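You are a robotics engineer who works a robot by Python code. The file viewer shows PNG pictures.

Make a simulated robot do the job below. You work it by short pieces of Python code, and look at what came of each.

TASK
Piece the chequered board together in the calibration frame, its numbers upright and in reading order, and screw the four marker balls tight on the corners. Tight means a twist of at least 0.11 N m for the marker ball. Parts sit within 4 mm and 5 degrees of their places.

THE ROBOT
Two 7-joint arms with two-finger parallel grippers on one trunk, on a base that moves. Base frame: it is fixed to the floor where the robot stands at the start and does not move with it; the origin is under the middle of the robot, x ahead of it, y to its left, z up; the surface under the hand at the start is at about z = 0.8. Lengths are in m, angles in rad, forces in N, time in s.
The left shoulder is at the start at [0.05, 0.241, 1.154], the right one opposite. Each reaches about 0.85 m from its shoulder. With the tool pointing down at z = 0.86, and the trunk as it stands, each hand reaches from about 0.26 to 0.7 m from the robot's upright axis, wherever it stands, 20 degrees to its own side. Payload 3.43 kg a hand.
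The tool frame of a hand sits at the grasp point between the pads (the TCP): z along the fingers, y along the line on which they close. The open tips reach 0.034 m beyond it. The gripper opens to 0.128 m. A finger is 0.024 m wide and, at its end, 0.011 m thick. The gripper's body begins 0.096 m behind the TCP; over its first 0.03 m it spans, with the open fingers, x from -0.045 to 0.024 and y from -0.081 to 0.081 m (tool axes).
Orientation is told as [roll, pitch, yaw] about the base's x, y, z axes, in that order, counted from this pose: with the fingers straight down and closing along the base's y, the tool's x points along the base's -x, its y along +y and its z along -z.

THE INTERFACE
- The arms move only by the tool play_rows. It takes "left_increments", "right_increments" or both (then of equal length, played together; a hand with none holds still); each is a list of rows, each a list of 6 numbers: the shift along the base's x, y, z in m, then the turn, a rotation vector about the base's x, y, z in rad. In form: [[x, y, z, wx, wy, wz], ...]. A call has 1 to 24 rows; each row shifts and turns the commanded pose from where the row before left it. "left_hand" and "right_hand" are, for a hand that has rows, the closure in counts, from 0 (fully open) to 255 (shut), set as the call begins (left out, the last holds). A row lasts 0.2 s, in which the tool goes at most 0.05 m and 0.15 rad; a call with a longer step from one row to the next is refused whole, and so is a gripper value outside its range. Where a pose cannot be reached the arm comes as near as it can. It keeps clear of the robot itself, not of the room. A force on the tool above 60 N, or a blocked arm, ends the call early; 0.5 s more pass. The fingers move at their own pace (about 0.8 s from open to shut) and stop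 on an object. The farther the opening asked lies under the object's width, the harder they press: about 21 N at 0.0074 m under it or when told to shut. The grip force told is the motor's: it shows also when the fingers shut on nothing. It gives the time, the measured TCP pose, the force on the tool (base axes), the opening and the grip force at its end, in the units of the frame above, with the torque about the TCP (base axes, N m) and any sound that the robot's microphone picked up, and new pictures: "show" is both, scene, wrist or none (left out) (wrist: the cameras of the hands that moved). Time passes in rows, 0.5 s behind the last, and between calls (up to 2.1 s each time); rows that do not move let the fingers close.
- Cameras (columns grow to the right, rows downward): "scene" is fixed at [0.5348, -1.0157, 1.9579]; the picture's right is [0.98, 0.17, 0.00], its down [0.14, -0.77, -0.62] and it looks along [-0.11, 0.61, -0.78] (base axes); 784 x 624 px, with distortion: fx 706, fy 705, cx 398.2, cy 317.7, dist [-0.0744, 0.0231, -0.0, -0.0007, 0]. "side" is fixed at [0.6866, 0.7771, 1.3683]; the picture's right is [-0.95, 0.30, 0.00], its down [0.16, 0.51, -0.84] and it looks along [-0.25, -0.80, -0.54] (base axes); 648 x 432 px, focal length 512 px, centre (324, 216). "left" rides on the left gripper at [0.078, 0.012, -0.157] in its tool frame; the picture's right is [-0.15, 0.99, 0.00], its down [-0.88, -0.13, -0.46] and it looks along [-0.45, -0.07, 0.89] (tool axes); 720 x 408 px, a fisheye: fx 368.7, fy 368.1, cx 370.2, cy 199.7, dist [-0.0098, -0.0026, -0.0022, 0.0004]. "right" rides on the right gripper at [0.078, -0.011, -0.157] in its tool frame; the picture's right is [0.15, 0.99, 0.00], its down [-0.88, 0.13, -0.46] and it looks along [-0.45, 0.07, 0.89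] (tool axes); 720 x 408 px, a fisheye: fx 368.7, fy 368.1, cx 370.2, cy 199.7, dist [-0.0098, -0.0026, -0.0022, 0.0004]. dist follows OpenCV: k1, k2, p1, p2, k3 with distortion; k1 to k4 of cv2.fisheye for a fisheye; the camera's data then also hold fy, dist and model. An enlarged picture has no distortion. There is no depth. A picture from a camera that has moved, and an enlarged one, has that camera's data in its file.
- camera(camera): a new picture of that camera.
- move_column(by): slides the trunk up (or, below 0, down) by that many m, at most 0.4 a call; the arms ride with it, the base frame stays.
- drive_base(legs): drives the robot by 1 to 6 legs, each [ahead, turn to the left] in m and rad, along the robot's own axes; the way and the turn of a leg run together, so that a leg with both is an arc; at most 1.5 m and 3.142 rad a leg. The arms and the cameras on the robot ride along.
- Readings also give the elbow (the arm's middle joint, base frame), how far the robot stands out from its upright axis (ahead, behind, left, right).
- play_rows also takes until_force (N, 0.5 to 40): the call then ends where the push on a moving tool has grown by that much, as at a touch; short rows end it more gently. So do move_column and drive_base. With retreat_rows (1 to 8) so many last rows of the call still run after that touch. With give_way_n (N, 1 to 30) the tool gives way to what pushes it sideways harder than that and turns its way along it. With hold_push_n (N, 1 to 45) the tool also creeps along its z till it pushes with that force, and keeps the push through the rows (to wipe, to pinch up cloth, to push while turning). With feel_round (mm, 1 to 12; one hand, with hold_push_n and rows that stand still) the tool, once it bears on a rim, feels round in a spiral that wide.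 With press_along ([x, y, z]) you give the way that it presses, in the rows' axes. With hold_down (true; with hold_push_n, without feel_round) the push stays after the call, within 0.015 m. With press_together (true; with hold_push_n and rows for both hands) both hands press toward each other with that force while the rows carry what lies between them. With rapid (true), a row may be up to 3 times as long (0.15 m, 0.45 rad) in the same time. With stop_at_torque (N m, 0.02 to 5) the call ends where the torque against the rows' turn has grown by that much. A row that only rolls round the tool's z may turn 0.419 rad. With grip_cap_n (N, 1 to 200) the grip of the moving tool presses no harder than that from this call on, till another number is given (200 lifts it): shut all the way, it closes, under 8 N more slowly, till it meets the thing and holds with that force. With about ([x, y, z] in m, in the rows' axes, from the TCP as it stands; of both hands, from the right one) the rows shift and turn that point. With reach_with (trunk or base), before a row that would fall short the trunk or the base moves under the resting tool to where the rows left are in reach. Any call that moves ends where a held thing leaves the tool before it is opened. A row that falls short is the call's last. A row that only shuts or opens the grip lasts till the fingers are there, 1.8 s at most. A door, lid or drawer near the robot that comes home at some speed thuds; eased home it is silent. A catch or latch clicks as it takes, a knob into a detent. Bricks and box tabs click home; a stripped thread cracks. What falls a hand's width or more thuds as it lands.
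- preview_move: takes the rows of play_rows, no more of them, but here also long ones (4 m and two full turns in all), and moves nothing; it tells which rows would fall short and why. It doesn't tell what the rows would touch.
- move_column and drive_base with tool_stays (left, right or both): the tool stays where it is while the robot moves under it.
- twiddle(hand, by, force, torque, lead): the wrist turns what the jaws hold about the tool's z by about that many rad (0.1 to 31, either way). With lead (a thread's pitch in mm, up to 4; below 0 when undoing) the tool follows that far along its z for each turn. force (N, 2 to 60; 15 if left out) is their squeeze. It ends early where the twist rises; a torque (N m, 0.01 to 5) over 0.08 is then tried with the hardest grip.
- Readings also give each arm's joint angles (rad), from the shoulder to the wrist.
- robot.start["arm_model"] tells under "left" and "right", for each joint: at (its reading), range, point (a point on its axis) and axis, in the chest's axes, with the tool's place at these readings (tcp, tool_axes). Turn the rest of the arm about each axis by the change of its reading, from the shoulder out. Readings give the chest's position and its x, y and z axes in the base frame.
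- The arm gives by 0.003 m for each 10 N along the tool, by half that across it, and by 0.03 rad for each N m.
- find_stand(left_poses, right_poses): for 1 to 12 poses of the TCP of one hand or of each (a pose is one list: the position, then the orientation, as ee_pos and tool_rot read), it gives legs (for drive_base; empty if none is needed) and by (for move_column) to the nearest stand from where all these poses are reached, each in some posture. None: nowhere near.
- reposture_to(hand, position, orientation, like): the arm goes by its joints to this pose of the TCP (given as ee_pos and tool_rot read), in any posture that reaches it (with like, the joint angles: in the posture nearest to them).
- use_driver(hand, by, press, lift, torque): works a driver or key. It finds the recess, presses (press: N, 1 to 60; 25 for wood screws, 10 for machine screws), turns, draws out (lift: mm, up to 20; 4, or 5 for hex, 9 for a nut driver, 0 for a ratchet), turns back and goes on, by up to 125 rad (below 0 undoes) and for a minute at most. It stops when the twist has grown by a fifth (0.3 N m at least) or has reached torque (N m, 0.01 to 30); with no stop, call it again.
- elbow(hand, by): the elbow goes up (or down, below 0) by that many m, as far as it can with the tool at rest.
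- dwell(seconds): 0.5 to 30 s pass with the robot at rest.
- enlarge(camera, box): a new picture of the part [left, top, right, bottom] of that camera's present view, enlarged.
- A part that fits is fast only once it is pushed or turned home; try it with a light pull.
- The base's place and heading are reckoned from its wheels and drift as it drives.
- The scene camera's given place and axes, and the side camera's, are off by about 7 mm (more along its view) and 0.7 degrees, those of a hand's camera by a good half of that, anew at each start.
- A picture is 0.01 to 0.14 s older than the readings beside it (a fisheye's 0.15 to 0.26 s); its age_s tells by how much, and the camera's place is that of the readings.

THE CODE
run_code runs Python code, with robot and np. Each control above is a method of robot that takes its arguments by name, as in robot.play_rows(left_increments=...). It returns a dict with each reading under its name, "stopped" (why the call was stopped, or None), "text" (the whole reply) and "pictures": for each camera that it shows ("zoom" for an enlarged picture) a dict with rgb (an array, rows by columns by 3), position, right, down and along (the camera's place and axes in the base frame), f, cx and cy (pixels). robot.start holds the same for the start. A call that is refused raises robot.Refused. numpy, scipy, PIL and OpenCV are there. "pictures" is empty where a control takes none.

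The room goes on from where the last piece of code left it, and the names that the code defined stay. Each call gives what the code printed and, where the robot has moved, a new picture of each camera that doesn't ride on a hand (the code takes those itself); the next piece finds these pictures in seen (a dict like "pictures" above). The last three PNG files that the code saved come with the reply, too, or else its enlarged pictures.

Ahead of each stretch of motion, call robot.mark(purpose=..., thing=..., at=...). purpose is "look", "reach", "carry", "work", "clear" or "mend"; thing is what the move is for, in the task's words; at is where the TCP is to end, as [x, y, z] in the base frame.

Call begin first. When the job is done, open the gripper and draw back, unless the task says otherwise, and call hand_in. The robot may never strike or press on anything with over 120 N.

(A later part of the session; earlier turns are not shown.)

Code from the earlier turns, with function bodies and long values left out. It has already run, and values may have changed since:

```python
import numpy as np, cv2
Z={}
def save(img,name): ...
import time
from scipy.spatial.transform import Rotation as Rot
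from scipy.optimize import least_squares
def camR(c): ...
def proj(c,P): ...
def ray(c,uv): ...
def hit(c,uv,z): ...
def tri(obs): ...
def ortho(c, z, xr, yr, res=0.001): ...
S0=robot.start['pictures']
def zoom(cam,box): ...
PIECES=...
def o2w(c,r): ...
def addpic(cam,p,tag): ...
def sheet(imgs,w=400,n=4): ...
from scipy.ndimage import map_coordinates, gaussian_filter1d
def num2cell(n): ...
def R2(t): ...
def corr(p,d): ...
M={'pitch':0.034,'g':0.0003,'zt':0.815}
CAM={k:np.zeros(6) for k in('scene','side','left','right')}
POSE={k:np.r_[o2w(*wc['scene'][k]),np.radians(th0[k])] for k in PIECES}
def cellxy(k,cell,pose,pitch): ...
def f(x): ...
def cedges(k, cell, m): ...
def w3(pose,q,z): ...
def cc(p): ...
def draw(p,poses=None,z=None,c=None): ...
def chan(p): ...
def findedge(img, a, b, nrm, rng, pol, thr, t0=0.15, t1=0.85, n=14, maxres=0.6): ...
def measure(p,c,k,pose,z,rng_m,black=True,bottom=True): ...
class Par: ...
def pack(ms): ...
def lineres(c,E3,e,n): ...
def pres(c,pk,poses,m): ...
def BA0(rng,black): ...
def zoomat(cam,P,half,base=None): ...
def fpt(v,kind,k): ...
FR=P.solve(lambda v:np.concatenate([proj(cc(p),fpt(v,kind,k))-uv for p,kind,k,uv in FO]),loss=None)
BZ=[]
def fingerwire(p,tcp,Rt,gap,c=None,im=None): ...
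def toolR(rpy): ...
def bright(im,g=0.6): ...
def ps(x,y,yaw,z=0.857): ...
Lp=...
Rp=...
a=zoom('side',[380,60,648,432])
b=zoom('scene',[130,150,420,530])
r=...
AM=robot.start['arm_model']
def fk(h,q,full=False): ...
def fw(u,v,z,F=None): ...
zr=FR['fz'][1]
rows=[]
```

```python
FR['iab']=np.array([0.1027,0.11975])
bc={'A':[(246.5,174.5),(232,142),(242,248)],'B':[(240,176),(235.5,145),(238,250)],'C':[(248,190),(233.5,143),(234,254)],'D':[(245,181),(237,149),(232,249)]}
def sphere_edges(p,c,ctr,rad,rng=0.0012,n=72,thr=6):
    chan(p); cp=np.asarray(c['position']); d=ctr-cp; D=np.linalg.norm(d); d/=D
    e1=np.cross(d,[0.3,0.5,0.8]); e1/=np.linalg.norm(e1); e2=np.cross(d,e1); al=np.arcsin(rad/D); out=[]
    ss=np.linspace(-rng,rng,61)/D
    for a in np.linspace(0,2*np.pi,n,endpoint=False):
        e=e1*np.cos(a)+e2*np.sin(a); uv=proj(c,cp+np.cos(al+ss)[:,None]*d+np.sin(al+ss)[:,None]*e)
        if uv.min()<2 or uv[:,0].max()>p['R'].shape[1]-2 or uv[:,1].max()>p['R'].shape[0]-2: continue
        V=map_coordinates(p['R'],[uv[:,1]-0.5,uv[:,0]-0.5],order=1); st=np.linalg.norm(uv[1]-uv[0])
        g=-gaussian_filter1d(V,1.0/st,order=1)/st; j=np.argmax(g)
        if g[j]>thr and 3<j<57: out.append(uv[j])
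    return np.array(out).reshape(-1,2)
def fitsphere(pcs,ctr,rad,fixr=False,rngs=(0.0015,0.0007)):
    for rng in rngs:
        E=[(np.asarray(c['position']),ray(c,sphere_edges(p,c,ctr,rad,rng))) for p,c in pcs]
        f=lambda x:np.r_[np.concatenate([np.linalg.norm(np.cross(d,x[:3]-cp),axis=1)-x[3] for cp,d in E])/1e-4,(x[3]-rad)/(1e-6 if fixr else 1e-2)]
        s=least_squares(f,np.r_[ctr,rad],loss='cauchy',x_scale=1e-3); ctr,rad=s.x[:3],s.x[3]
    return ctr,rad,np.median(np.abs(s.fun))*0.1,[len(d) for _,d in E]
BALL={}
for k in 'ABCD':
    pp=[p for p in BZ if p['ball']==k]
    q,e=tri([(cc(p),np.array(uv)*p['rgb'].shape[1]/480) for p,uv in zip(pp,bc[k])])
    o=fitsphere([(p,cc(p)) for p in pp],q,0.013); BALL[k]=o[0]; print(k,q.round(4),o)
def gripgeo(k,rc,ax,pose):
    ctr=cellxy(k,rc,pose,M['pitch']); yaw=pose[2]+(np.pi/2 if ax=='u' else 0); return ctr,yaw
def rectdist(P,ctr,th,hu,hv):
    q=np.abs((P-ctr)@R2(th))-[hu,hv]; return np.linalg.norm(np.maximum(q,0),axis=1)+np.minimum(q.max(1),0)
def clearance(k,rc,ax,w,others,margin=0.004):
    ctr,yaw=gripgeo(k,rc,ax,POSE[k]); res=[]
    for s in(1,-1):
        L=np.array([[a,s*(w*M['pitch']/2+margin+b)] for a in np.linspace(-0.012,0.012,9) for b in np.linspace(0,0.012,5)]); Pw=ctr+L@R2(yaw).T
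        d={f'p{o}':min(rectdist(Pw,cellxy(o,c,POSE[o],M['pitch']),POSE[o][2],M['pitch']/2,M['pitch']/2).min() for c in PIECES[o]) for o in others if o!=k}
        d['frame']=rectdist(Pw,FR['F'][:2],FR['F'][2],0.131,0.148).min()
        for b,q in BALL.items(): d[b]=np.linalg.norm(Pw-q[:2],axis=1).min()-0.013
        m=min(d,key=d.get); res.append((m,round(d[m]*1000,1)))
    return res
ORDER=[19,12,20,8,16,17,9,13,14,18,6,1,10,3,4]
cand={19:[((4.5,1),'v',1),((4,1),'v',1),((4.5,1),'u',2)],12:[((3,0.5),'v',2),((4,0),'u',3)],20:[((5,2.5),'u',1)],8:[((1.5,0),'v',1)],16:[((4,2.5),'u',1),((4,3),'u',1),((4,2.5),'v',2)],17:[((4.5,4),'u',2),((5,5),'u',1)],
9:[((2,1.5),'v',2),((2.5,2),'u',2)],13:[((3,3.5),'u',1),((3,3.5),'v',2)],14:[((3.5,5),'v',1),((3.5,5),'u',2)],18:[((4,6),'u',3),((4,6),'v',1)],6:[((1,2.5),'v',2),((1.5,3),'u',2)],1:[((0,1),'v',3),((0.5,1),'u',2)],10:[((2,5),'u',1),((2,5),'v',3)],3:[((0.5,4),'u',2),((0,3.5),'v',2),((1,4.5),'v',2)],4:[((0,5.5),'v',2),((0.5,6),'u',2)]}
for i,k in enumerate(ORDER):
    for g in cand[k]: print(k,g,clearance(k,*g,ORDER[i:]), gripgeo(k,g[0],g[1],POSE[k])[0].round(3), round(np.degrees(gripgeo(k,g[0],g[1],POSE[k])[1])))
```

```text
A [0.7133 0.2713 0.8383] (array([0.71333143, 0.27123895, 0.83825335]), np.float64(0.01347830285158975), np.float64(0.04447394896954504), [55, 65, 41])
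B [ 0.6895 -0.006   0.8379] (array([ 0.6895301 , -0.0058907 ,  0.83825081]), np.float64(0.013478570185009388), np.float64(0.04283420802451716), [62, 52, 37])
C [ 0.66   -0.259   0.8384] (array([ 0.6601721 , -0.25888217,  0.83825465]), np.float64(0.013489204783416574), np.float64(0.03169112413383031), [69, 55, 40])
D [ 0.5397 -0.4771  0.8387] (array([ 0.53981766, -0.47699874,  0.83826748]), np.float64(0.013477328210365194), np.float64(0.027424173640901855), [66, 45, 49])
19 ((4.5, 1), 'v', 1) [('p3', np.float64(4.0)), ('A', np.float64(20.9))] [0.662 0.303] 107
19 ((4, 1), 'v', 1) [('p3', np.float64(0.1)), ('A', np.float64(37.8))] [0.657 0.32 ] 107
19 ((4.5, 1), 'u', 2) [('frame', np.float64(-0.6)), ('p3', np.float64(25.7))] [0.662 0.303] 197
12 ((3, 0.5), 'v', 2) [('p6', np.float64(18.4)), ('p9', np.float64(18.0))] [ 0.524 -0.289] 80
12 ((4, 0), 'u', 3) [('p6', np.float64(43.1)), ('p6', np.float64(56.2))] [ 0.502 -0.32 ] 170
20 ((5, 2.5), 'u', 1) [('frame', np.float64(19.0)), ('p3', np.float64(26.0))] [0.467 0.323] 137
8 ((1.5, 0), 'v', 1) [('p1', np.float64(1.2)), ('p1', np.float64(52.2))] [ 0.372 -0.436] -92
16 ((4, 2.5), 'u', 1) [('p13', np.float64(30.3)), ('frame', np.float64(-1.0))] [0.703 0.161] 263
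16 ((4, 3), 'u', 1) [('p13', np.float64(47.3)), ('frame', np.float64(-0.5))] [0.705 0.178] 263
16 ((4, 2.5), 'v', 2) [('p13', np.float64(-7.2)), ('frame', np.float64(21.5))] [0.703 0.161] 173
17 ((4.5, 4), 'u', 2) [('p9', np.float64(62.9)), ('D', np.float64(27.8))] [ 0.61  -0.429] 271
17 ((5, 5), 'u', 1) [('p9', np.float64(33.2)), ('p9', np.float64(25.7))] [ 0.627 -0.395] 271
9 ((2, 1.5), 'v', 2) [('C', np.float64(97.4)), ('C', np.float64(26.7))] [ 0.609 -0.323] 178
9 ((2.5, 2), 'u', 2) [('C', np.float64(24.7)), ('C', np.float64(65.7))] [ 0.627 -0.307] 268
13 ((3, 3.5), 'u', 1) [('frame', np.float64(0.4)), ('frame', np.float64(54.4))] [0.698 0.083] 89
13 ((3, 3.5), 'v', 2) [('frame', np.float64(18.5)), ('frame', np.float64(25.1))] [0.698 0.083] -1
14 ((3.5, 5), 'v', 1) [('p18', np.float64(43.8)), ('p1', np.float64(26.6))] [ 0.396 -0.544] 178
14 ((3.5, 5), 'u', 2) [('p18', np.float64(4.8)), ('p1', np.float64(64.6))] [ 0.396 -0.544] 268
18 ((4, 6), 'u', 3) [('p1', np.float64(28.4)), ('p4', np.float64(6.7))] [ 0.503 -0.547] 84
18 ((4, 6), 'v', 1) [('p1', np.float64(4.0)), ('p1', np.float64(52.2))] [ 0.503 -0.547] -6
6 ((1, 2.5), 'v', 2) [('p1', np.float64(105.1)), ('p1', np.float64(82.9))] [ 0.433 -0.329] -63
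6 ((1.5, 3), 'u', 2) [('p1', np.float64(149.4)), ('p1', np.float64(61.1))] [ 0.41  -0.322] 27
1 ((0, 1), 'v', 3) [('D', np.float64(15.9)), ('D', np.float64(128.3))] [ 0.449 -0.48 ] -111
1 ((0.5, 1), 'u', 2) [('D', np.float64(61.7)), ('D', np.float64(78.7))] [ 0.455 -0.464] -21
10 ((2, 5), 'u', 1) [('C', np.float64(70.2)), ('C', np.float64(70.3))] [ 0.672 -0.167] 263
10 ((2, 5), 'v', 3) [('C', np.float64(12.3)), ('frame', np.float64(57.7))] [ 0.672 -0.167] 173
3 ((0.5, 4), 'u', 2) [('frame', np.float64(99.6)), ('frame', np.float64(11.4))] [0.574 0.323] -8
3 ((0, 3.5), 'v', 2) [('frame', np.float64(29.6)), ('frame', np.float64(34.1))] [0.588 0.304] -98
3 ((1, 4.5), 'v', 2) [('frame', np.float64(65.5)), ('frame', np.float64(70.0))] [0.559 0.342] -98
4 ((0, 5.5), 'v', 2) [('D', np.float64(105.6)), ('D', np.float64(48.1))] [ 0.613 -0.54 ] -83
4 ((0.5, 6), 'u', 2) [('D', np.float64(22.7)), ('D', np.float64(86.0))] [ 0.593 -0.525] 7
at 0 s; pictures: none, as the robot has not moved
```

```python
rad=np.radians; deg=np.degrees
# piece: hand, grip centre (row,col), axis, width in cells, pick yaw (deg, rough), place yaw (rough)
PLAN={19:('left',(4.65,1),'v',1,107,-5),12:('right',(3,0.5),'v',2,-100,-185),20:('left',(5,2.5),'u',1,137,85),8:('right',(1.7,0),'v',1,-92,-5),
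16:('left',(4,2.6),'u',1,263,85),17:('right',(4.5,4),'u',2,-269,-95),9:('right',(2,1.5),'v',2,-182,-5),13:('left',(3,3.5),'v',2,-1,-5),
14:('right',(3.5,5),'v',1,-182,-5),18:('right',(4,6),'u',3,-96,-95),6:('right',(1,2.5),'v',2,-63,-5),1:('right',(0,1),'v',3,-111,-5),
10:('right',(2,5),'v',3,-187,-5),3:('left',(0.5,4),'u',2,-8,85),4:('right',(0,5.5),'v',2,-83,-5)}
def slot(k,F=None,du=0,dv=0):
    F=FR['F'] if F is None else F; r,c=PIECES[k][0]
    return np.r_[w3(F,((2.5-r)*M['pitch']+du,(3-c)*M['pitch']+dv),0)[:2],F[2]]
def near(a,ref): return a+np.pi*np.round((ref-a)/np.pi)
def pickplace(k):
    h,rc,ax,w,y0,y1=PLAN[k]; a,ya=gripgeo(k,rc,ax,POSE[k]); b,yb=gripgeo(k,rc,ax,slot(k))
    return np.r_[a,near(ya,rad(y0))],np.r_[b,near(yb,rad(y1))]
def pv(h,wps,stand):
    cur=np.r_[robot.start[h+'_ee_pos'],0.0]; rows=[]
    for w in wps:
        q=np.r_[R2(-stand[2])@(np.array(w[:2])-stand[:2]),w[2],w[3]-stand[2]]; d=q-cur; n=int(abs(d[3])//2.5)+1
        rows+=[[*(d[:3]/n),0,0,d[3]/n]]*n; cur=q
    return robot.preview_move(**{h+'_increments':[[float(v) for v in r] for r in rows]})
stand=np.array([0.14,0.035,0.02])
for k in ORDER:
    a,b=pickplace(k); h=PLAN[k][0]
    w=[[a[0],a[1],0.92,a[2]],[a[0],a[1],0.855,a[2]],[a[0],a[1],0.91,a[2]],[b[0],b[1],0.91,b[2]],[b[0],b[1],0.863,b[2]]]
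    if h=='right': w=[[0.5,-0.2,0.95,0]]*0+w
    r=pv(h,w,stand); print(k,h,a.round(2),b.round(2),r['text'][:600].replace('\n',' '))
print(r.keys())
```

```text
19 left [0.66 0.3  1.86] [ 0.47  0.19 -0.09] every row is in reach
12 right [ 0.52 -0.29 -1.74] [ 0.53  0.2  -3.23] every row is in reach
20 left [0.47 0.32 2.4 ] [0.45 0.14 1.48] every row is in reach
8 right [ 0.37 -0.43 -1.6 ] [ 0.57  0.22 -0.09] right hand would fall short: row 4, 5 (row 4: the arm would meet the robot's body; short by 0.01 m and 0.017 rad; no clear posture reaches the last pose from here; it does with the base 0.1 m ahead and 0.0 to the left; it does with the tool turned by [0.262, -0.035, 0.0] rad about the base axes; with reach_with the robot looks for a place from which the rows are in reach)
16 left [0.7  0.16 4.59] [0.48 0.13 1.48] every row is in reach
17 right [ 0.61 -0.43 -4.7 ] [ 0.46  0.09 -1.66] every row is in reach
9 right [ 0.61 -0.32 -3.18] [ 0.56  0.16 -0.09] right hand would fall short: row 6 (row 6: the arm would meet the other arm; short by 0.093 m and 0.576 rad; another posture of the arm reaches the last pose; with reach_with the robot looks for a place from which the rows are in reach)
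13 left [ 0.7   0.08 -0.02] [ 0.52  0.1  -0.09] every row is in reach
14 right [ 0.4  -0.54 -3.18] [ 0.49  0.05 -0.09] every row is in reach
18 right [ 0.5  -0.55 -1.68] [ 0.47  0.02 -1.66] every row is in reach
6 right [ 0.43 -0.33 -1.1 ] [ 0.59  0.13 -0.09] right hand would fall short: row 4, 5 (row 4: the arm would meet the other arm; short by 0.063 m and 0.14 rad; no clear posture reaches the last pose from here; it does with the base 0.1 m ahead and 0.0 to the left; it does with the tool turned by [-0.262, 0.035, 0.0] rad about the base axes; with reach_with the robot looks for a place from which the rows are in reach)
1 right [ 0.45 -0.48 -1.94] [ 0.63  0.18 -0.09] right hand would fall short: row 4, 5 (row 4: the arm would meet the other arm; short by 0.135 m and 0.367 rad; no clear posture reaches the last pose from here; it does with the base 0.1 m ahead and 0.0 to the left; it does with the tool turned by [-0.035, -0.262, 0.0] rad about the base axes; with reach_with the robot looks for a place from which the rows are in reach)
10 right [ 0.67 -0.17 -3.27] [ 0.55  0.05 -0.09] every row is in reach
3 left [ 0.57  0.32 -0.14] [0.6  0.08 1.48] every row is in reach
4 right [ 0.61 -0.54 -1.45] [ 0.61  0.02 -0.09] every row is in reach
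dict_keys(['stopped', 'text', 'every row is in reach', 'pictures'])
at 0 s; pictures: scene, side
```

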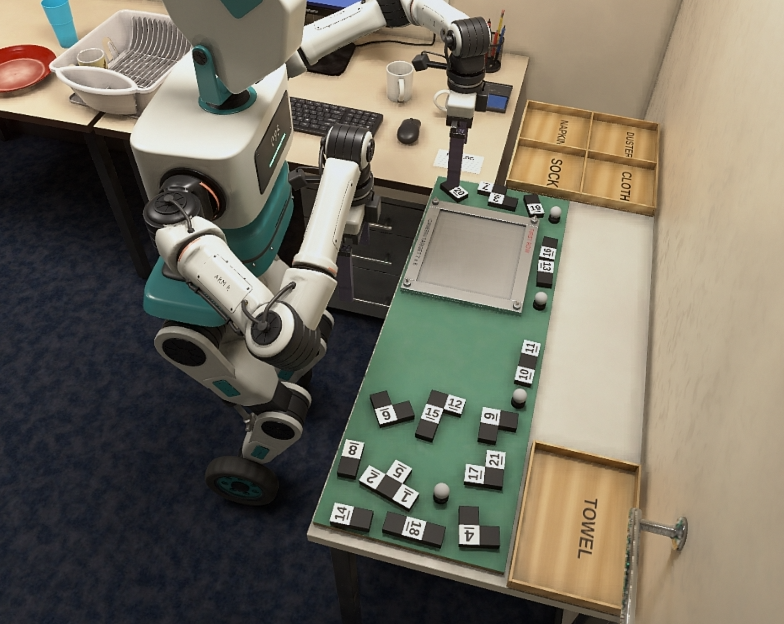

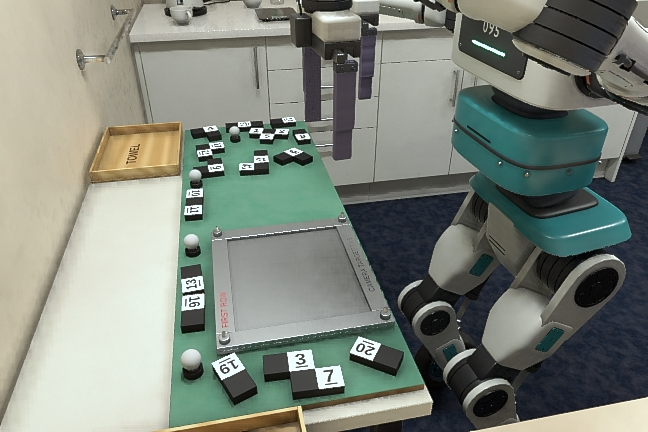

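```python
def pv2(h,wps,stand,park):
    o='left' if h=='right' else 'right'
    def mk(h,wps):
        cur=np.r_[robot.start[h+'_ee_pos'],0.0]; rows=[]
        for w in wps:
            q=np.r_[R2(-stand[2])@(np.array(w[:2])-stand[:2]),w[2],w[3]-stand[2]]; d=q-cur; n=int(abs(d[3])//2.5)+1
            rows+=[[float(v) for v in[*(d[:3]/n),0,0,d[3]/n]]]*n; cur=q
        return rows
    a=mk(h,wps); b=mk(o,[park]); b+=[[0.]*6]*(len(a)-len(b))
    return robot.preview_move(**{h+'_increments':a,o+'_increments':b})
PARK={'left':[0.52,0.46,0.96,1.2],'right':[0.55,-0.3,0.95,-1.5]}
def teststand(stand,ks=ORDER,full=False):
    bad=[]
    for k in ks:
        a,b=pickplace(k); h=PLAN[k][0]
        w=[[a[0],a[1],0.92,a[2]],[a[0],a[1],0.855,a[2]],[a[0],a[1],0.91,a[2]],[b[0],b[1],0.91,b[2]],[b[0],b[1],0.863,b[2]]]
        r=pv2(h,w,np.array(stand),PARK['left' if h=='right' else 'right'])
        if not r['text'].startswith('every'): bad.append((k,r['text'][:400 if full else 130]))
    print(stand,bad)
t=time.time()
for st in [(0.14,0.035,0.02),(0.14,0.035,0.12),(0.14,0.01,0.15),(0.12,0.012,0.2),(0.13,0.016,0.25),(0.15,0.019,0.25),(0.14,0.06,0.08)]: teststand(st)
print(time.time()-t)
```

```text
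(0.14, 0.035, 0.02) [(8, "right hand would fall short: row 4, 5 (row 4: the arm would meet the robot's body; short by 0.01 m and 0.017 rad; no clear posture")]
(0.14, 0.035, 0.12) [(8, 'right hand would fall short: row 4 (row 4: joint 4 at its end (1 is at the shoulder); short by 0.576 m and 1.292 rad; another post')]
(0.14, 0.01, 0.15) [(8, 'right hand would fall short: row 1, 4, 5 (row 1: joint 4 at its end (1 is at the shoulder); short by 0.184 m and 0.873 rad; anothe'), (14, 'right hand would fall short: row 5, 6 (row 5: joint 4 at its end (1 is at the shoulder); short by 0.056 m and 0.279 rad; another p')]
(0.12, 0.012, 0.2) [(8, 'right hand would fall short: row 1, 4 (row 1: joint 4 at its end (1 is at the shoulder); short by 0.186 m and 0.89 rad; no clear p')]
(0.13, 0.016, 0.25) [(8, 'right hand would fall short: row 1, 2, 3, 4, 5 (row 1: joint 4 at its end (1 is at the shoulder); short by 0.248 m and 1.134 rad; '), (13, "left hand would fall short: row 1, 2, 3 (row 1: the arm would meet the robot's body; short by 0.004 m and 0.0 rad; another posture"), (14, 'right hand would fall short: row 5, 6 (row 5: joint 4 at its end (1 is at the shoulder); short by 0.072 m and 0.367 rad; another p'), (6, 'right hand would fall short: row 1, 4 (row 1: joint 4 at its end (1 is at the shoulder); short by 0.112 m and 0.506 rad; another p')]
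(0.15, 0.019, 0.25) [(8, 'right hand would fall short: row 1, 2, 3, 4 (row 1: joint 4 at its end (1 is at the shoulder); short by 0.267 m and 1.187 rad; no '), (14, 'right hand would fall short: row 5, 6, 7 (row 5: joint 4 at its end (1 is at the shoulder); short by 0.106 m and 0.541 rad; anothe'), (6, 'right hand would fall short: row 1, 2, 3, 4 (row 1: joint 4 at its end (1 is at the shoulder); short by 0.15 m and 0.646 rad; anot')]
(0.14, 0.06, 0.08) []
52.82094669342041
at 0 s; pictures: scene, side
```

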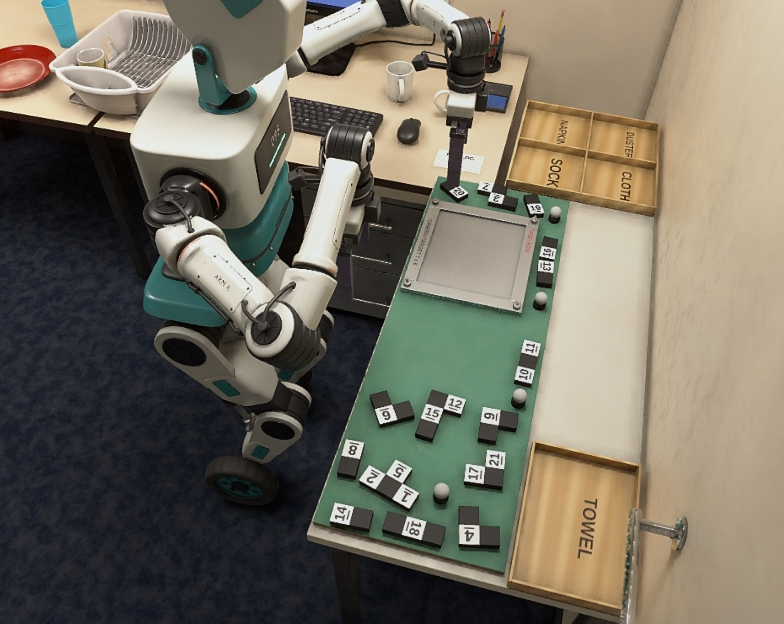

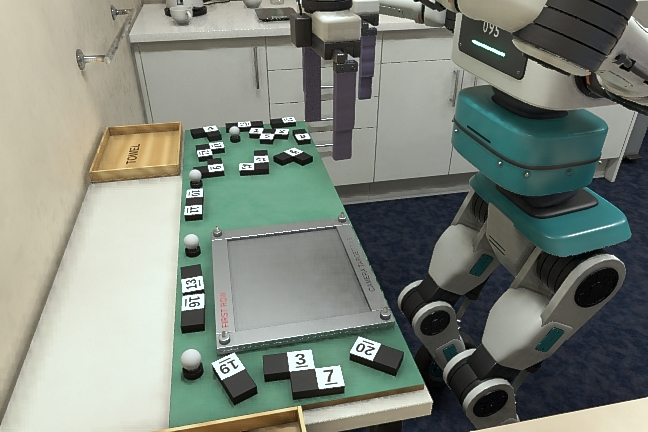

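```python
def teststand(stand,ks=ORDER,full=False,balls=True):
    bad=[]
    for k in ks:
        a,b=pickplace(k); h=PLAN[k][0]; m=(a+b)/2; m[0]=max(m[0],0.52)
        w=[[m[0],a[1],0.95,a[2]/2],[a[0],a[1],0.91,a[2]],[a[0],a[1],0.855,a[2]],[a[0],a[1],0.90,a[2]],[m[0],m[1],0.91,m[2]],[b[0],b[1],0.90,b[2]],[b[0],b[1],0.863,b[2]]]
        r=pv2(h,w,np.array(stand),PARK['left' if h=='right' else 'right'])
        if not r['text'].startswith('every'): bad.append((k,r['text'][:400 if full else 150]))
    if balls:
      for bk,sk,h in(('A','FL','left'),('B','NL','left'),('C','FR','right'),('D','NR','right')):
        a=BALL[bk]; b=fpt(FR,'stud',sk); s=1 if h=='left' else -1
        w=[[a[0],a[1],0.92,s*0.8],[a[0],a[1],0.865,s*0.8],[a[0],a[1],0.92,s*0.8],[b[0],b[1],0.92,s*0.8],[b[0],b[1],0.88,s*0.8],[b[0],b[1],0.88,s*2.8],[b[0],b[1],0.88,s*4.2]]
        r=pv2(h,w,np.array(stand),PARK['left' if h=='right' else 'right'])
        if not r['text'].startswith('every'): bad.append((bk,r['text'][:400 if full else 150]))
    print(stand,bad)
for st in [(0.14,0.06,0.08),(0.14,0.075,0.04),(0.13,0.05,0.06),(0.15,0.07,0.1),(0.13,0.08,0.1),(0.15,0.05,0.04),(0.125,0.06,0.12)]: teststand(st,[12,20,8,16,13,6,1,4,19,18])
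```

```text
(0.14, 0.06, 0.08) [('B', "left hand would fall short: row 1, 2, 3 (row 1: the arm would meet the robot's body; short by 0.016 m and 0.035 rad; another posture of the arm reache")]
(0.14, 0.075, 0.04) [('B', "left hand would fall short: row 1, 2, 3 (row 1: the arm would meet the robot's body; short by 0.011 m and 0.035 rad; another posture of the arm reache")]
(0.13, 0.05, 0.06) [('B', "left hand would fall short: row 1, 2, 3 (row 1: the arm would meet the robot's body; short by 0.007 m and 0.017 rad; another posture of the arm reache")]
(0.15, 0.07, 0.1) [('B', "left hand would fall short: row 1, 2, 3 (row 1: the arm would meet the robot's body; short by 0.026 m and 0.052 rad; another posture of the arm reache"), ('D', 'right hand would fall short: row 4, 5, 6 (row 4: joint 4 at its end (1 is at the shoulder); short by 0.17 m and 0.0 rad; another posture of the arm re')]
(0.13, 0.08, 0.1) [('B', "left hand would fall short: row 1, 2, 3 (row 1: the arm would meet the robot's body; short by 0.052 m and 0.122 rad; another posture of the arm reache")]
(0.15, 0.05, 0.04) []
(0.125, 0.06, 0.12) [('B', "left hand would fall short: row 1, 2, 3 (row 1: the arm would meet the robot's body; short by 0.047 m and 0.105 rad; another posture of the arm reache")]
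at 0 s; pictures: scene, side
```

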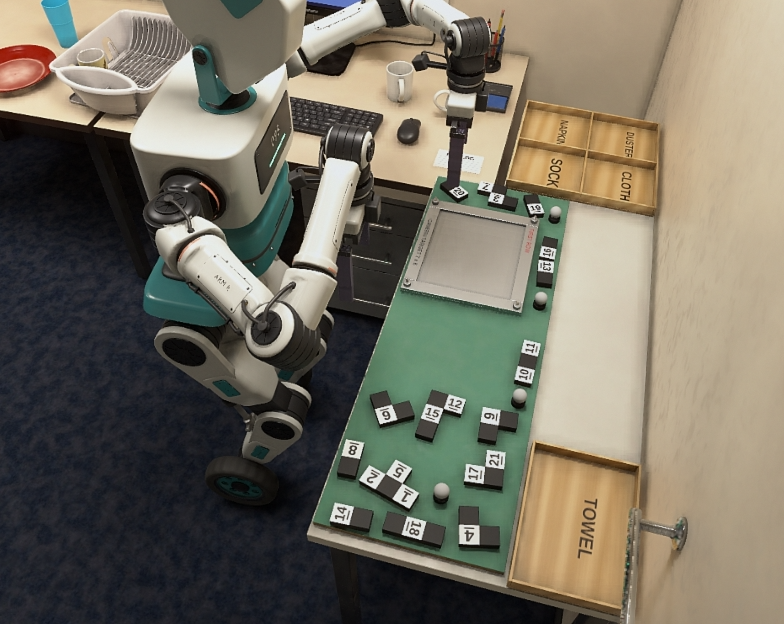

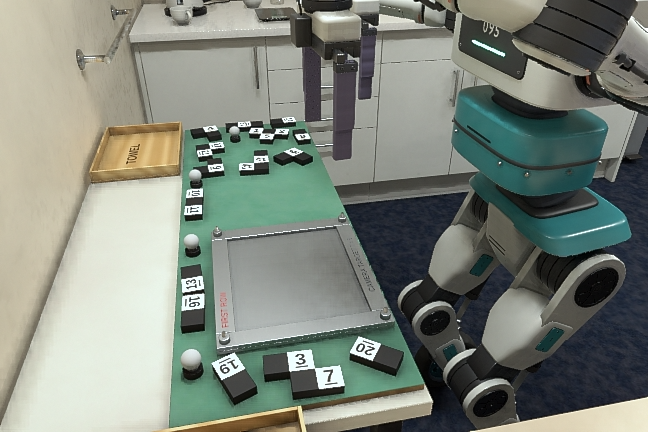

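```python
robot.mark(purpose='reach',thing='chequered board pieces and calibration frame',at=[0.617,0.196,1.096])
r=robot.drive_base(legs=[[0,0.385],[0.158,0],[0,-0.345]]); print(r['text']); LAST=r
```

```text
time_s: 3.9
left_ee_pos: [0.621, 0.1981, 1.097]
left_tool_rot: [0.001, -0.001, 0.044]
left_ft_force: [-1.4, -0.7, 0.4]
left_wrist_torque: [0.01, -0.01, 0.02]
left_finger_gap: 0.128
left_finger_force: 0.1
left_joint angles: [1.96, 0.469, -1.559, 1.482, -1.236, 1.785, -2.089]
left_elbow: [0.4495, 0.434, 1.2625]
right_ee_pos: [0.4871, -0.1024, 1.064]
right_tool_rot: [0.001, 0.0, 0.043]
right_ft_force: [0.6, -0.3, 0.0]
right_wrist_torque: [0.01, 0.01, 0.02]
right_finger_gap: 0.1282
right_finger_force: 0.1
right_joint angles: [1.58, 0.754, -1.031, 2.162, -1.237, 2.011, -1.656]
right_elbow: [0.4548, -0.3698, 1.1652]
trunk travel left (down, up): [-0.325, 0.076]
robot x, y, heading: [0.1514, 0.0566, 0.038]
stands out: [0.522, 0.28, 0.425, 0.511]
chest position: [0.1505, 0.0585, 1.1537]
chest axes: [[0.9991, 0.0421, 0.0], [-0.0421, 0.9991, 0.0002], [0.0, -0.0002, 1.0]]
at 4 s; pictures: scene, side
```

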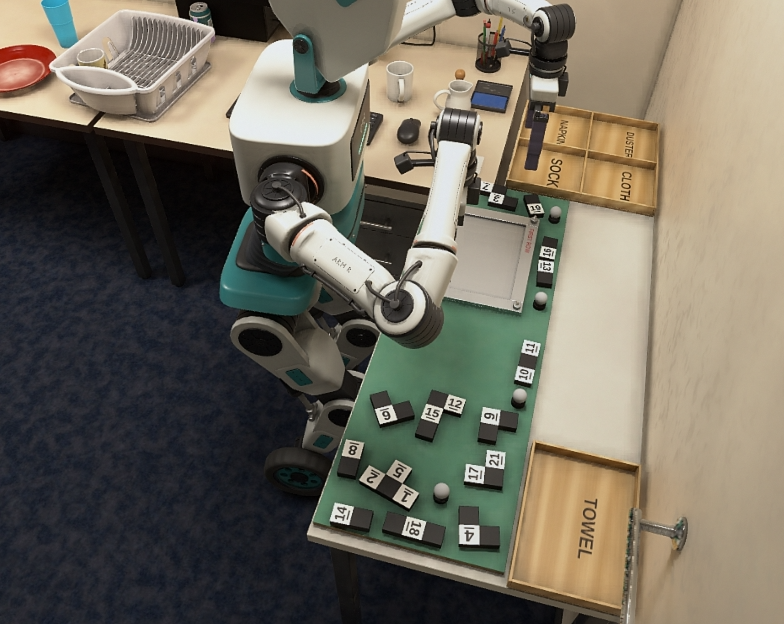

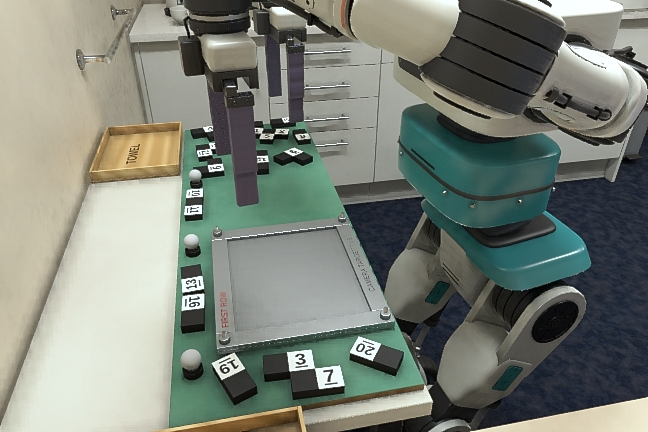

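```python
LIB = r'''
def P6(pose,z=None):
    p=np.zeros(6); p[:len(pose)]=pose
    if len(pose)<4: p[3]=M['zt'] if z is None else z
    return p
def pR(p): return Rot.from_rotvec([p[4],p[5],0]).as_matrix()@Rot.from_rotvec([0,0,p[2]]).as_matrix()
def pT(p): T=np.eye(4); T[:3,:3]=pR(p); T[:3,3]=p[0],p[1],p[3]; return T
def Tp(T,ref=0):
    zax=T[:3,2]; rv=np.cross([0,0,1],zax); s=np.linalg.norm(rv); rv=rv*(np.arcsin(s)/s if s>1e-9 else 1)
    Rz=Rot.from_rotvec(-rv).as_matrix()@T[:3,:3]; th=np.arctan2(Rz[1,0],Rz[0,0]); th+=2*np.pi*np.round((ref-th)/2/np.pi)
    return np.array([T[0,3],T[1,3],th,T[2,3],rv[0],rv[1]])
def camT(c): T=np.eye(4); T[:3,:3]=camR(c).T; T[:3,3]=c['position']; return T
def setT(p,T):
    q=dict(p); q['position']=T[:3,3].copy(); q['right'],q['down'],q['along']=T[:3,:3].T; return q
def dT(d): T=np.eye(4); T[:3,:3]=Rot.from_rotvec(d[3:]).as_matrix(); T[:3,3]=d[:3]; return T
def Td(T): return np.r_[T[:3,3],Rot.from_matrix(T[:3,:3]).as_rotvec()]
inv=np.linalg.inv
def toolT(r,h): T=np.eye(4); T[:3,:3]=toolR(r[h+'_tool_rot']); T[:3,3]=r[h+'_ee_pos']; return T
PIV=np.array([0.55,0.05,0.83])
def toW(T,K=None):
    K=K or KIN; D=dT(K['D']); T=T.copy(); T[:3,3]=(T[:3,3]-PIV)*(1+K['s'][0]); T=D@T; T[:3,3]+=PIV; return T
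def fromW(T):
    T=T.copy(); T[:3,3]-=PIV; T=inv(dT(KIN['D']))@T; T[:3,3]=T[:3,3]/(1+KIN['s'][0])+PIV; return T
def boxes(poses,tools):
    B=[]
    for k,p in poses.items():
        T=pT(P6(p)); r0,c0=PIECES[k][0]; hp=M['pitch']/2-0.0006
        for r,c in PIECES[k]: B.append((k,inv(T@dT(np.array([-(r-r0)*M['pitch'],-(c-c0)*M['pitch'],-M['T']/2,0,0,0]))),np.array([hp,hp,M['T']/2-0.0006])))
    for T,gap in tools:
        for s in(1,-1): B.append(('f',inv(T@dT(np.array([0,s*(gap/2+0.008),-0.03,0,0,0]))),np.array([0.0145,0.0095,0.0655])))
        B.append(('b',inv(T@dT(np.array([-0.011,0,-0.111,0,0,0]))),np.array([0.037,0.085,0.018])))
    for q in BALL.values(): B.append(('o',inv(dT(np.r_[q-[0,0,0.006],0,0,0])),np.array([0.013,0.013,0.02])))
    return np.array([b[1] for b in B]),np.array([b[2] for b in B])
def hidden(BX,cp,Q):
    Ti,H=BX; o=Ti[:,:3,:3]@cp+Ti[:,:3,3]; q=np.einsum('bij,nj->nbi',Ti[:,:3,:3],Q)+Ti[None,:,:3,3]
    d=q-o[None]; d[np.abs(d)<1e-12]=1e-12; t1=(-H-o)[None]/d; t2=(H-o)[None]/d
    lo=np.minimum(t1,t2).max(-1); hi=np.maximum(t1,t2).min(-1)
    return ((lo<hi)&(hi>0)&(lo<1)).any(1)
def model_edges(k,cpl,black,bottom):
    # -> list of (A,B,outward,kind) in the object's own axes; cpl: camera in those axes
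    out=[]
    if k=='F':
        a,b=0.13045,0.14765; C=np.array([(a,b,0),(a,-b,0),(-a,-b,0),(-a,b,0),(a,b,0)])
        for i in range(4):
            d=C[i+1]-C[i]; no=np.array([-d[1],d[0],0])/np.linalg.norm(d)
            for j in range(1,9): out.append((C[i]+d*j/10,C[i]+d*(j+1)/10,no,'f'))
        return out
    for cell in PIECES[k]:
        white=(cell[0]+cell[1])%2==0
        for A,B,o in cedges(k,cell,M):
            A=np.r_[A,0]; B=np.r_[B,0]; d=B-A; no=np.array([-d[1],d[0],0])/np.linalg.norm(d); facing=np.dot(cpl-A,no)/np.linalg.norm(cpl-A)
            if white: out.append((A,B,no,'w'))
            elif o and black and facing<0: out.append((A,B,no,'t'))
            if o and bottom and facing>0.1: dz=np.array([0,0,-M['T']]); out.append((A+dz,B+dz,no,'b'))
    return out
def meas(p,c,k,T,rng_m,BX,black=True,bottom=False):
    chan(p); cp=np.asarray(c['position']); E=model_edges(k,(inv(T)@np.r_[cp,1])[:3],black,bottom); out=[]; H,W=p['R'].shape
    tw=lambda Q:np.asarray(Q)@T[:3,:3].T+T[:3,3]
    A=np.array([e[0] for e in E]); B=np.array([e[1] for e in E]); N=np.array([e[2] for e in E])
    if ((tw(A)-cp)@np.asarray(c['along'])).min()<0.01 and k!='F': return out
    ua,ub,um=proj(c,tw(A)),proj(c,tw(B)),proj(c,tw((A+B)/2+N*0.001)); ts=np.linspace(0.08,0.92,15)
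    for i,e in enumerate(E):
        a,b=ua[i],ub[i]
        if np.dot(tw(e[0])-cp,c['along'])<0.01 or np.linalg.norm(b-a)<18: continue
        uv=a+(b-a)*ts[:,None]; ok=(uv[:,0]>8)&(uv[:,0]<W-8)&(uv[:,1]>8)&(uv[:,1]<H-8)
        if ok.sum()<6: continue
        ok&=~hidden(BX,cp,tw(e[0]+(e[1]-e[0])*ts[:,None]))
        idx=np.where(ok)[0]
        if len(idx)<5: continue
        run=max(np.split(idx,np.where(np.diff(idx)>1)[0]+1),key=len)
        if len(run)<5: continue
        t=(b-a)/np.linalg.norm(b-a); nr=np.array([-t[1],t[0]]); sc=np.dot(um[i]-a,nr); nr=nr*np.sign(sc); rng=max(1.5,abs(sc)*rng_m*1000)
        kw=dict(t0=ts[run[0]],t1=ts[run[-1]],maxres=0.6 if abs(sc)<6 else 0.9)
        q=findedge(p['R'],a,b,nr,rng,-1,10,**kw) if e[3] in'wf' else findedge(p['G'],a,b,nr,rng,1,6,**kw)
        if q is not None: out.append((np.array([e[0],e[1]]),q,nr,e[3],abs(sc)))
    return out
def FT(): return pT(np.r_[FR['F'],FR['fz'][1],0,0])
def fit(pics,Tcam,free={},skip=(),tools=(),rngs=(0.002,0.001,0.0005),camsig=(0.003,0.01),white_only=(),verbose=True,store=None):
    # Tcam: {hand: 4x4 guess}; free: {piece: prior sigmas (6)}; poses come from POSE
    Tcam={h:T.copy() for h,T in Tcam.items()}; T0=dict(Tcam); poses={k:P6(v) for k,v in POSE.items()}; p0={k:poses[k].copy() for k in free}
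    for rng in rngs:
        BX=boxes(poses,tools); D=[]
        for p in pics:
            c=setT(p,Tcam[p['cam']]) if p['cam'] in Tcam else cc(p)
            for k in list(poses)+['F']:
                if k in skip or (p['cam'] not in Tcam and k not in free): continue
                wo=k in PLACED or k in white_only
                ms=meas(p,c,k,FT() if k=='F' else pT(poses[k]),rng,BX,black=not wo,bottom=False)
                if ms: D.append((p,k,np.array([m[0] for m in ms]),np.array([m[1] for m in ms]),np.array([m[2] for m in ms]),np.array([{'w':M['bw'],'f':0}.get(m[3],M['bb']) for m in ms]),np.array([np.hypot(0.3,m[4]*(0.2 if m[3]=='f' else 0.04 if k in free else 0.08)) for m in ms])))
        P=Par()
        for h in Tcam: P.add(h,Td(inv(T0[h])@Tcam[h]),[camsig[0]]*3+[camsig[1]]*3,0)
        for k in free: P.add(k,poses[k],free[k],p0[k])
        def fun(v,split=False):
            Tk={k:pT(v[k] if k in free else poses[k]) for k in {d[1] for d in D} if k!='F'}; Tk['F']=FT(); Tc={h:T0[h]@dT(v[h]) for h in Tcam}; out=[]; cs={}
            for p,k,E,e,n,b,sg in D:
                if id(p) not in cs:
                    T=Tc[p['cam']] if p['cam'] in Tc else FIX[p['cam']]; cs[id(p)]=inv(T)
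                Tq=cs[id(p)]@Tk[k]; q=E@Tq[:3,:3].T+Tq[:3,3]; uv=q[...,:2]/q[...,2:]*p['f']+[p['cx'],p['cy']]
                t=uv[:,1]-uv[:,0]; t/=np.linalg.norm(t,axis=1)[:,None]; nr=np.stack([-t[:,1],t[:,0]],-1); nr*=np.sign((nr*n).sum(1))[:,None]
                out.append(((((e-uv[:,:1])*nr[:,None,:]).sum(-1)-b[:,None])/sg[:,None]).ravel())
            return out if split else np.concatenate(out)
        v=P.solve(fun,nfev=25)
        for h in Tcam: Tcam[h]=T0[h]@dT(v[h])
        for k in free: poses[k]=v[k].copy()
    if verbose:
        st={}
        for d,o in zip(D,fun(v,True)): st.setdefault((d[0]['cam'][:2],d[1]),[]).extend(o)
        print('  fit:',' '.join(f'{a}{b}:{len(o)//2}/{np.median(np.abs(o)):.1f}' for (a,b),o in st.items()))
    return Tcam,{k:poses[k] for k in free},P.sd
def drawfit(p,T=None,poses=None):
    c=setT(p,T) if T is not None else cc(p); im=p['rgb'].copy(); cp=np.asarray(c['position'])
    items=[(k,pT(P6(v))) for k,v in (poses or POSE).items()]+[('F',FT())]
    for k,Tk in items:
        if k=='F':
            segs=[]
            for a,b in((0.13045,0.14765),FR['iab']):
                C=np.array([(a,b,0),(a,-b,0),(-a,-b,0),(-a,b,0),(a,b,0)]); segs+=[(C[i]+(C[i+1]-C[i])*j/10,C[i]+(C[i+1]-C[i])*(j+1)/10) for i in range(4) for j in range(10)]
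        else: segs=[(np.r_[A,0],np.r_[B,0]) for cell in PIECES[k] for A,B,o in cedges(k,cell,M) if o]
        for A,B in segs:
            Q=np.array([A,B])@Tk[:3,:3].T+Tk[:3,3]
            if ((Q-cp)@c['along']).min()<0.02: continue
            uv=proj(c,Q)-0.5
            if np.abs(uv).max()<3000: cv2.line(im,tuple((uv[0]*16).astype(int)),tuple((uv[1]*16).astype(int)),(255,0,0) if k!='F' else (0,0,255),1,cv2.LINE_AA,4)
    return im
def handpics(h,boxes_=None):
    out=[]
    for b in boxes_ or [(90,0,290,200),(270,0,470,200),(450,0,650,200),(130,150,330,340),(270,150,470,340),(420,150,620,340)]:
        p=dict(zoom(h,b)); p['cam']=h; out.append(p)
    return out
def toolsW(r): return [(toW(toolT(r,h)),r[h+'_finger_gap']) for h in('left','right')]
def camguess(p): return toW(camT(p))@dT(KIN[p['cam']])
'''
exec(LIB)
PLACED=[]; FIX={c:camT(corr(S0[c],CAM[c])) for c in('scene','side')}
KIN={'D':np.zeros(6),'s':np.zeros(1),'left':CAM['left'].copy(),'right':CAM['right'].copy()}
SHOTS=[dict(h=h,nom=camT(S0[h]),W=camT(corr(S0[h],CAM[h])),tool=toolT(robot.start,h),epoch=0) for h in('left','right')]
ims=[]
for h in('left','right'):
    pics=handpics(h); T0=camguess(pics[0])
    ims+=[drawfit(p,T0) for p in pics]; Z['pics',h]=pics
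save(sheet(ims,480,3),'a.png')
```

```text
at 4 s; pictures: a.png
```

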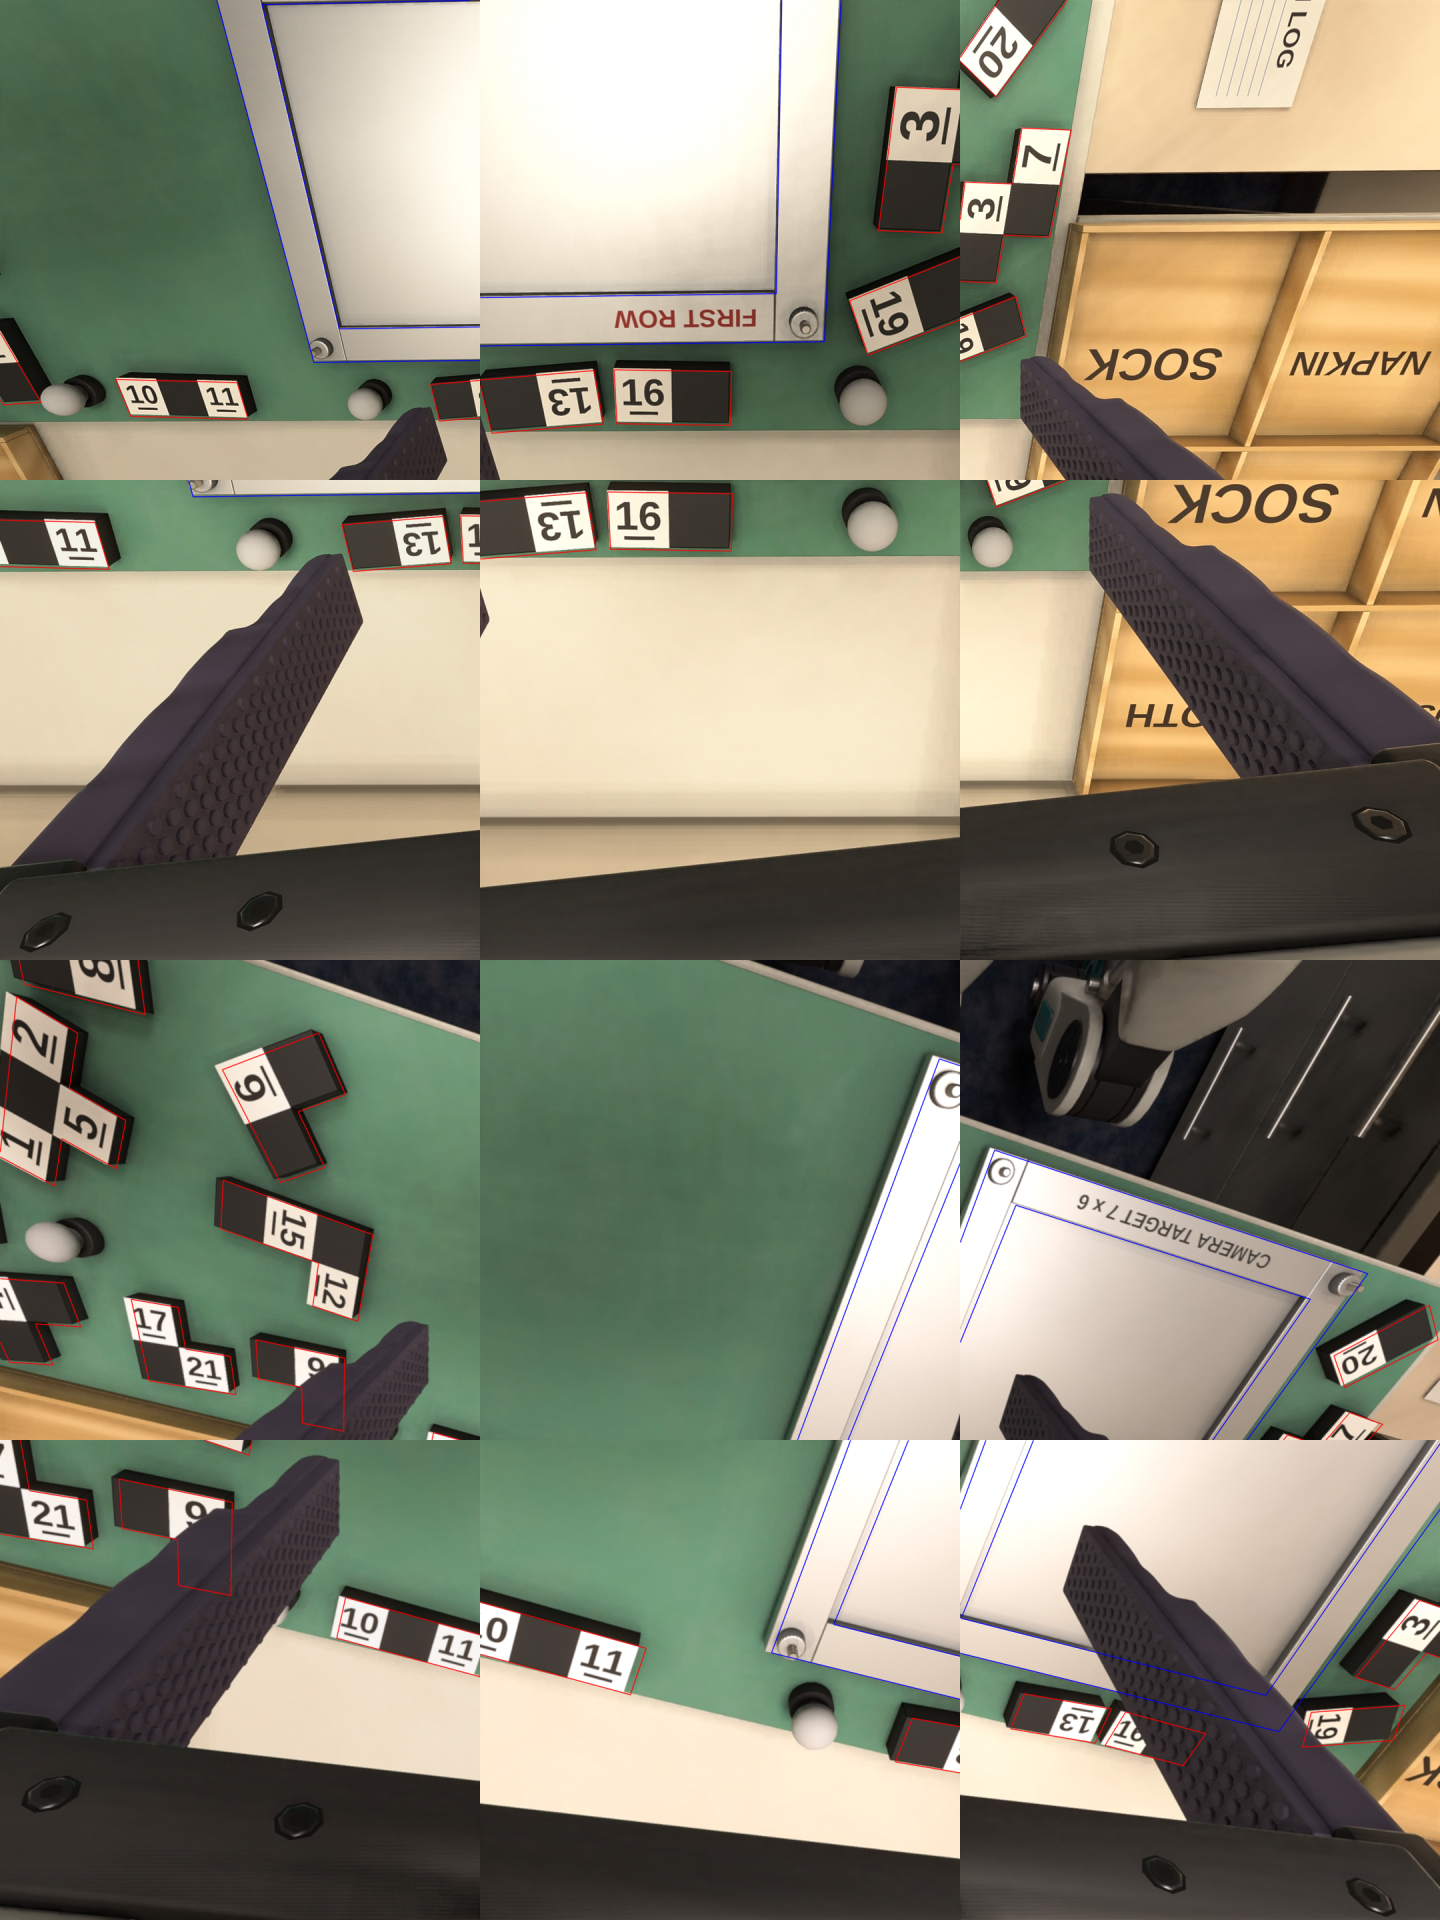

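```python
np.set_printoptions(suppress=True,linewidth=170)
ims=[]
for h in('left','right'):
    pics=Z['pics',h]; T0=camguess(pics[0]); t=time.time()
    Tc,_,sd=fit(pics,{h:T0},tools=toolsW(LAST),rngs=(0.006,0.003,0.001,0.0005))
    d=Tc[h]@inv(T0); print(h,'shift',(Tc[h][:3,3]-T0[:3,3]).round(4),'rot',Td(d)[3:].round(4),sd[h].round(5),time.time()-t)
    SHOTS.append(dict(h=h,nom=camT(pics[0]),W=Tc[h],tool=toolT(LAST,h),epoch=1))
    ims+=[drawfit(p,Tc[h]) for p in pics[:3]]
for s in SHOTS: print(s['h'],Td(inv(s['tool'])@s['nom']).round(4))
save(sheet(ims,480,3),'a.png')
```

```text
fit: le10:6/2.3 le13:8/1.8 leF:8/0.5 le3:6/2.9 le16:3/4.0 le19:4/2.8 le20:3/0.5
left shift [0. 0. 0.] rot [ 0. -0.  0.] [0.00041 0.0005  0.00035 0.00145 0.00102 0.00046] 1.7768492698669434
  fit: ri1:3/2.4 ri9:3/4.0 ri12:6/0.7 ri17:4/2.6 ri3:3/1.7 riF:14/1.2 ri10:8/0.9 ri13:1/3.6 ri16:1/0.4
right shift [ 0.  0. -0.] rot [-0. -0.  0.] [0.00049 0.00088 0.00031 0.0018  0.0009  0.00028] 2.393979549407959
left [ 0.0794  0.013  -0.1573 -0.3481 -0.4058  1.6821]
right [ 0.0779 -0.0101 -0.1555 -0.3925 -0.3362  1.3941]
left [ 0.0806  0.013  -0.1557 -0.3489 -0.4062  1.682 ]
right [ 0.0792 -0.0116 -0.1576 -0.3896 -0.3374  1.3965]
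at 4 s; pictures: a.png
```

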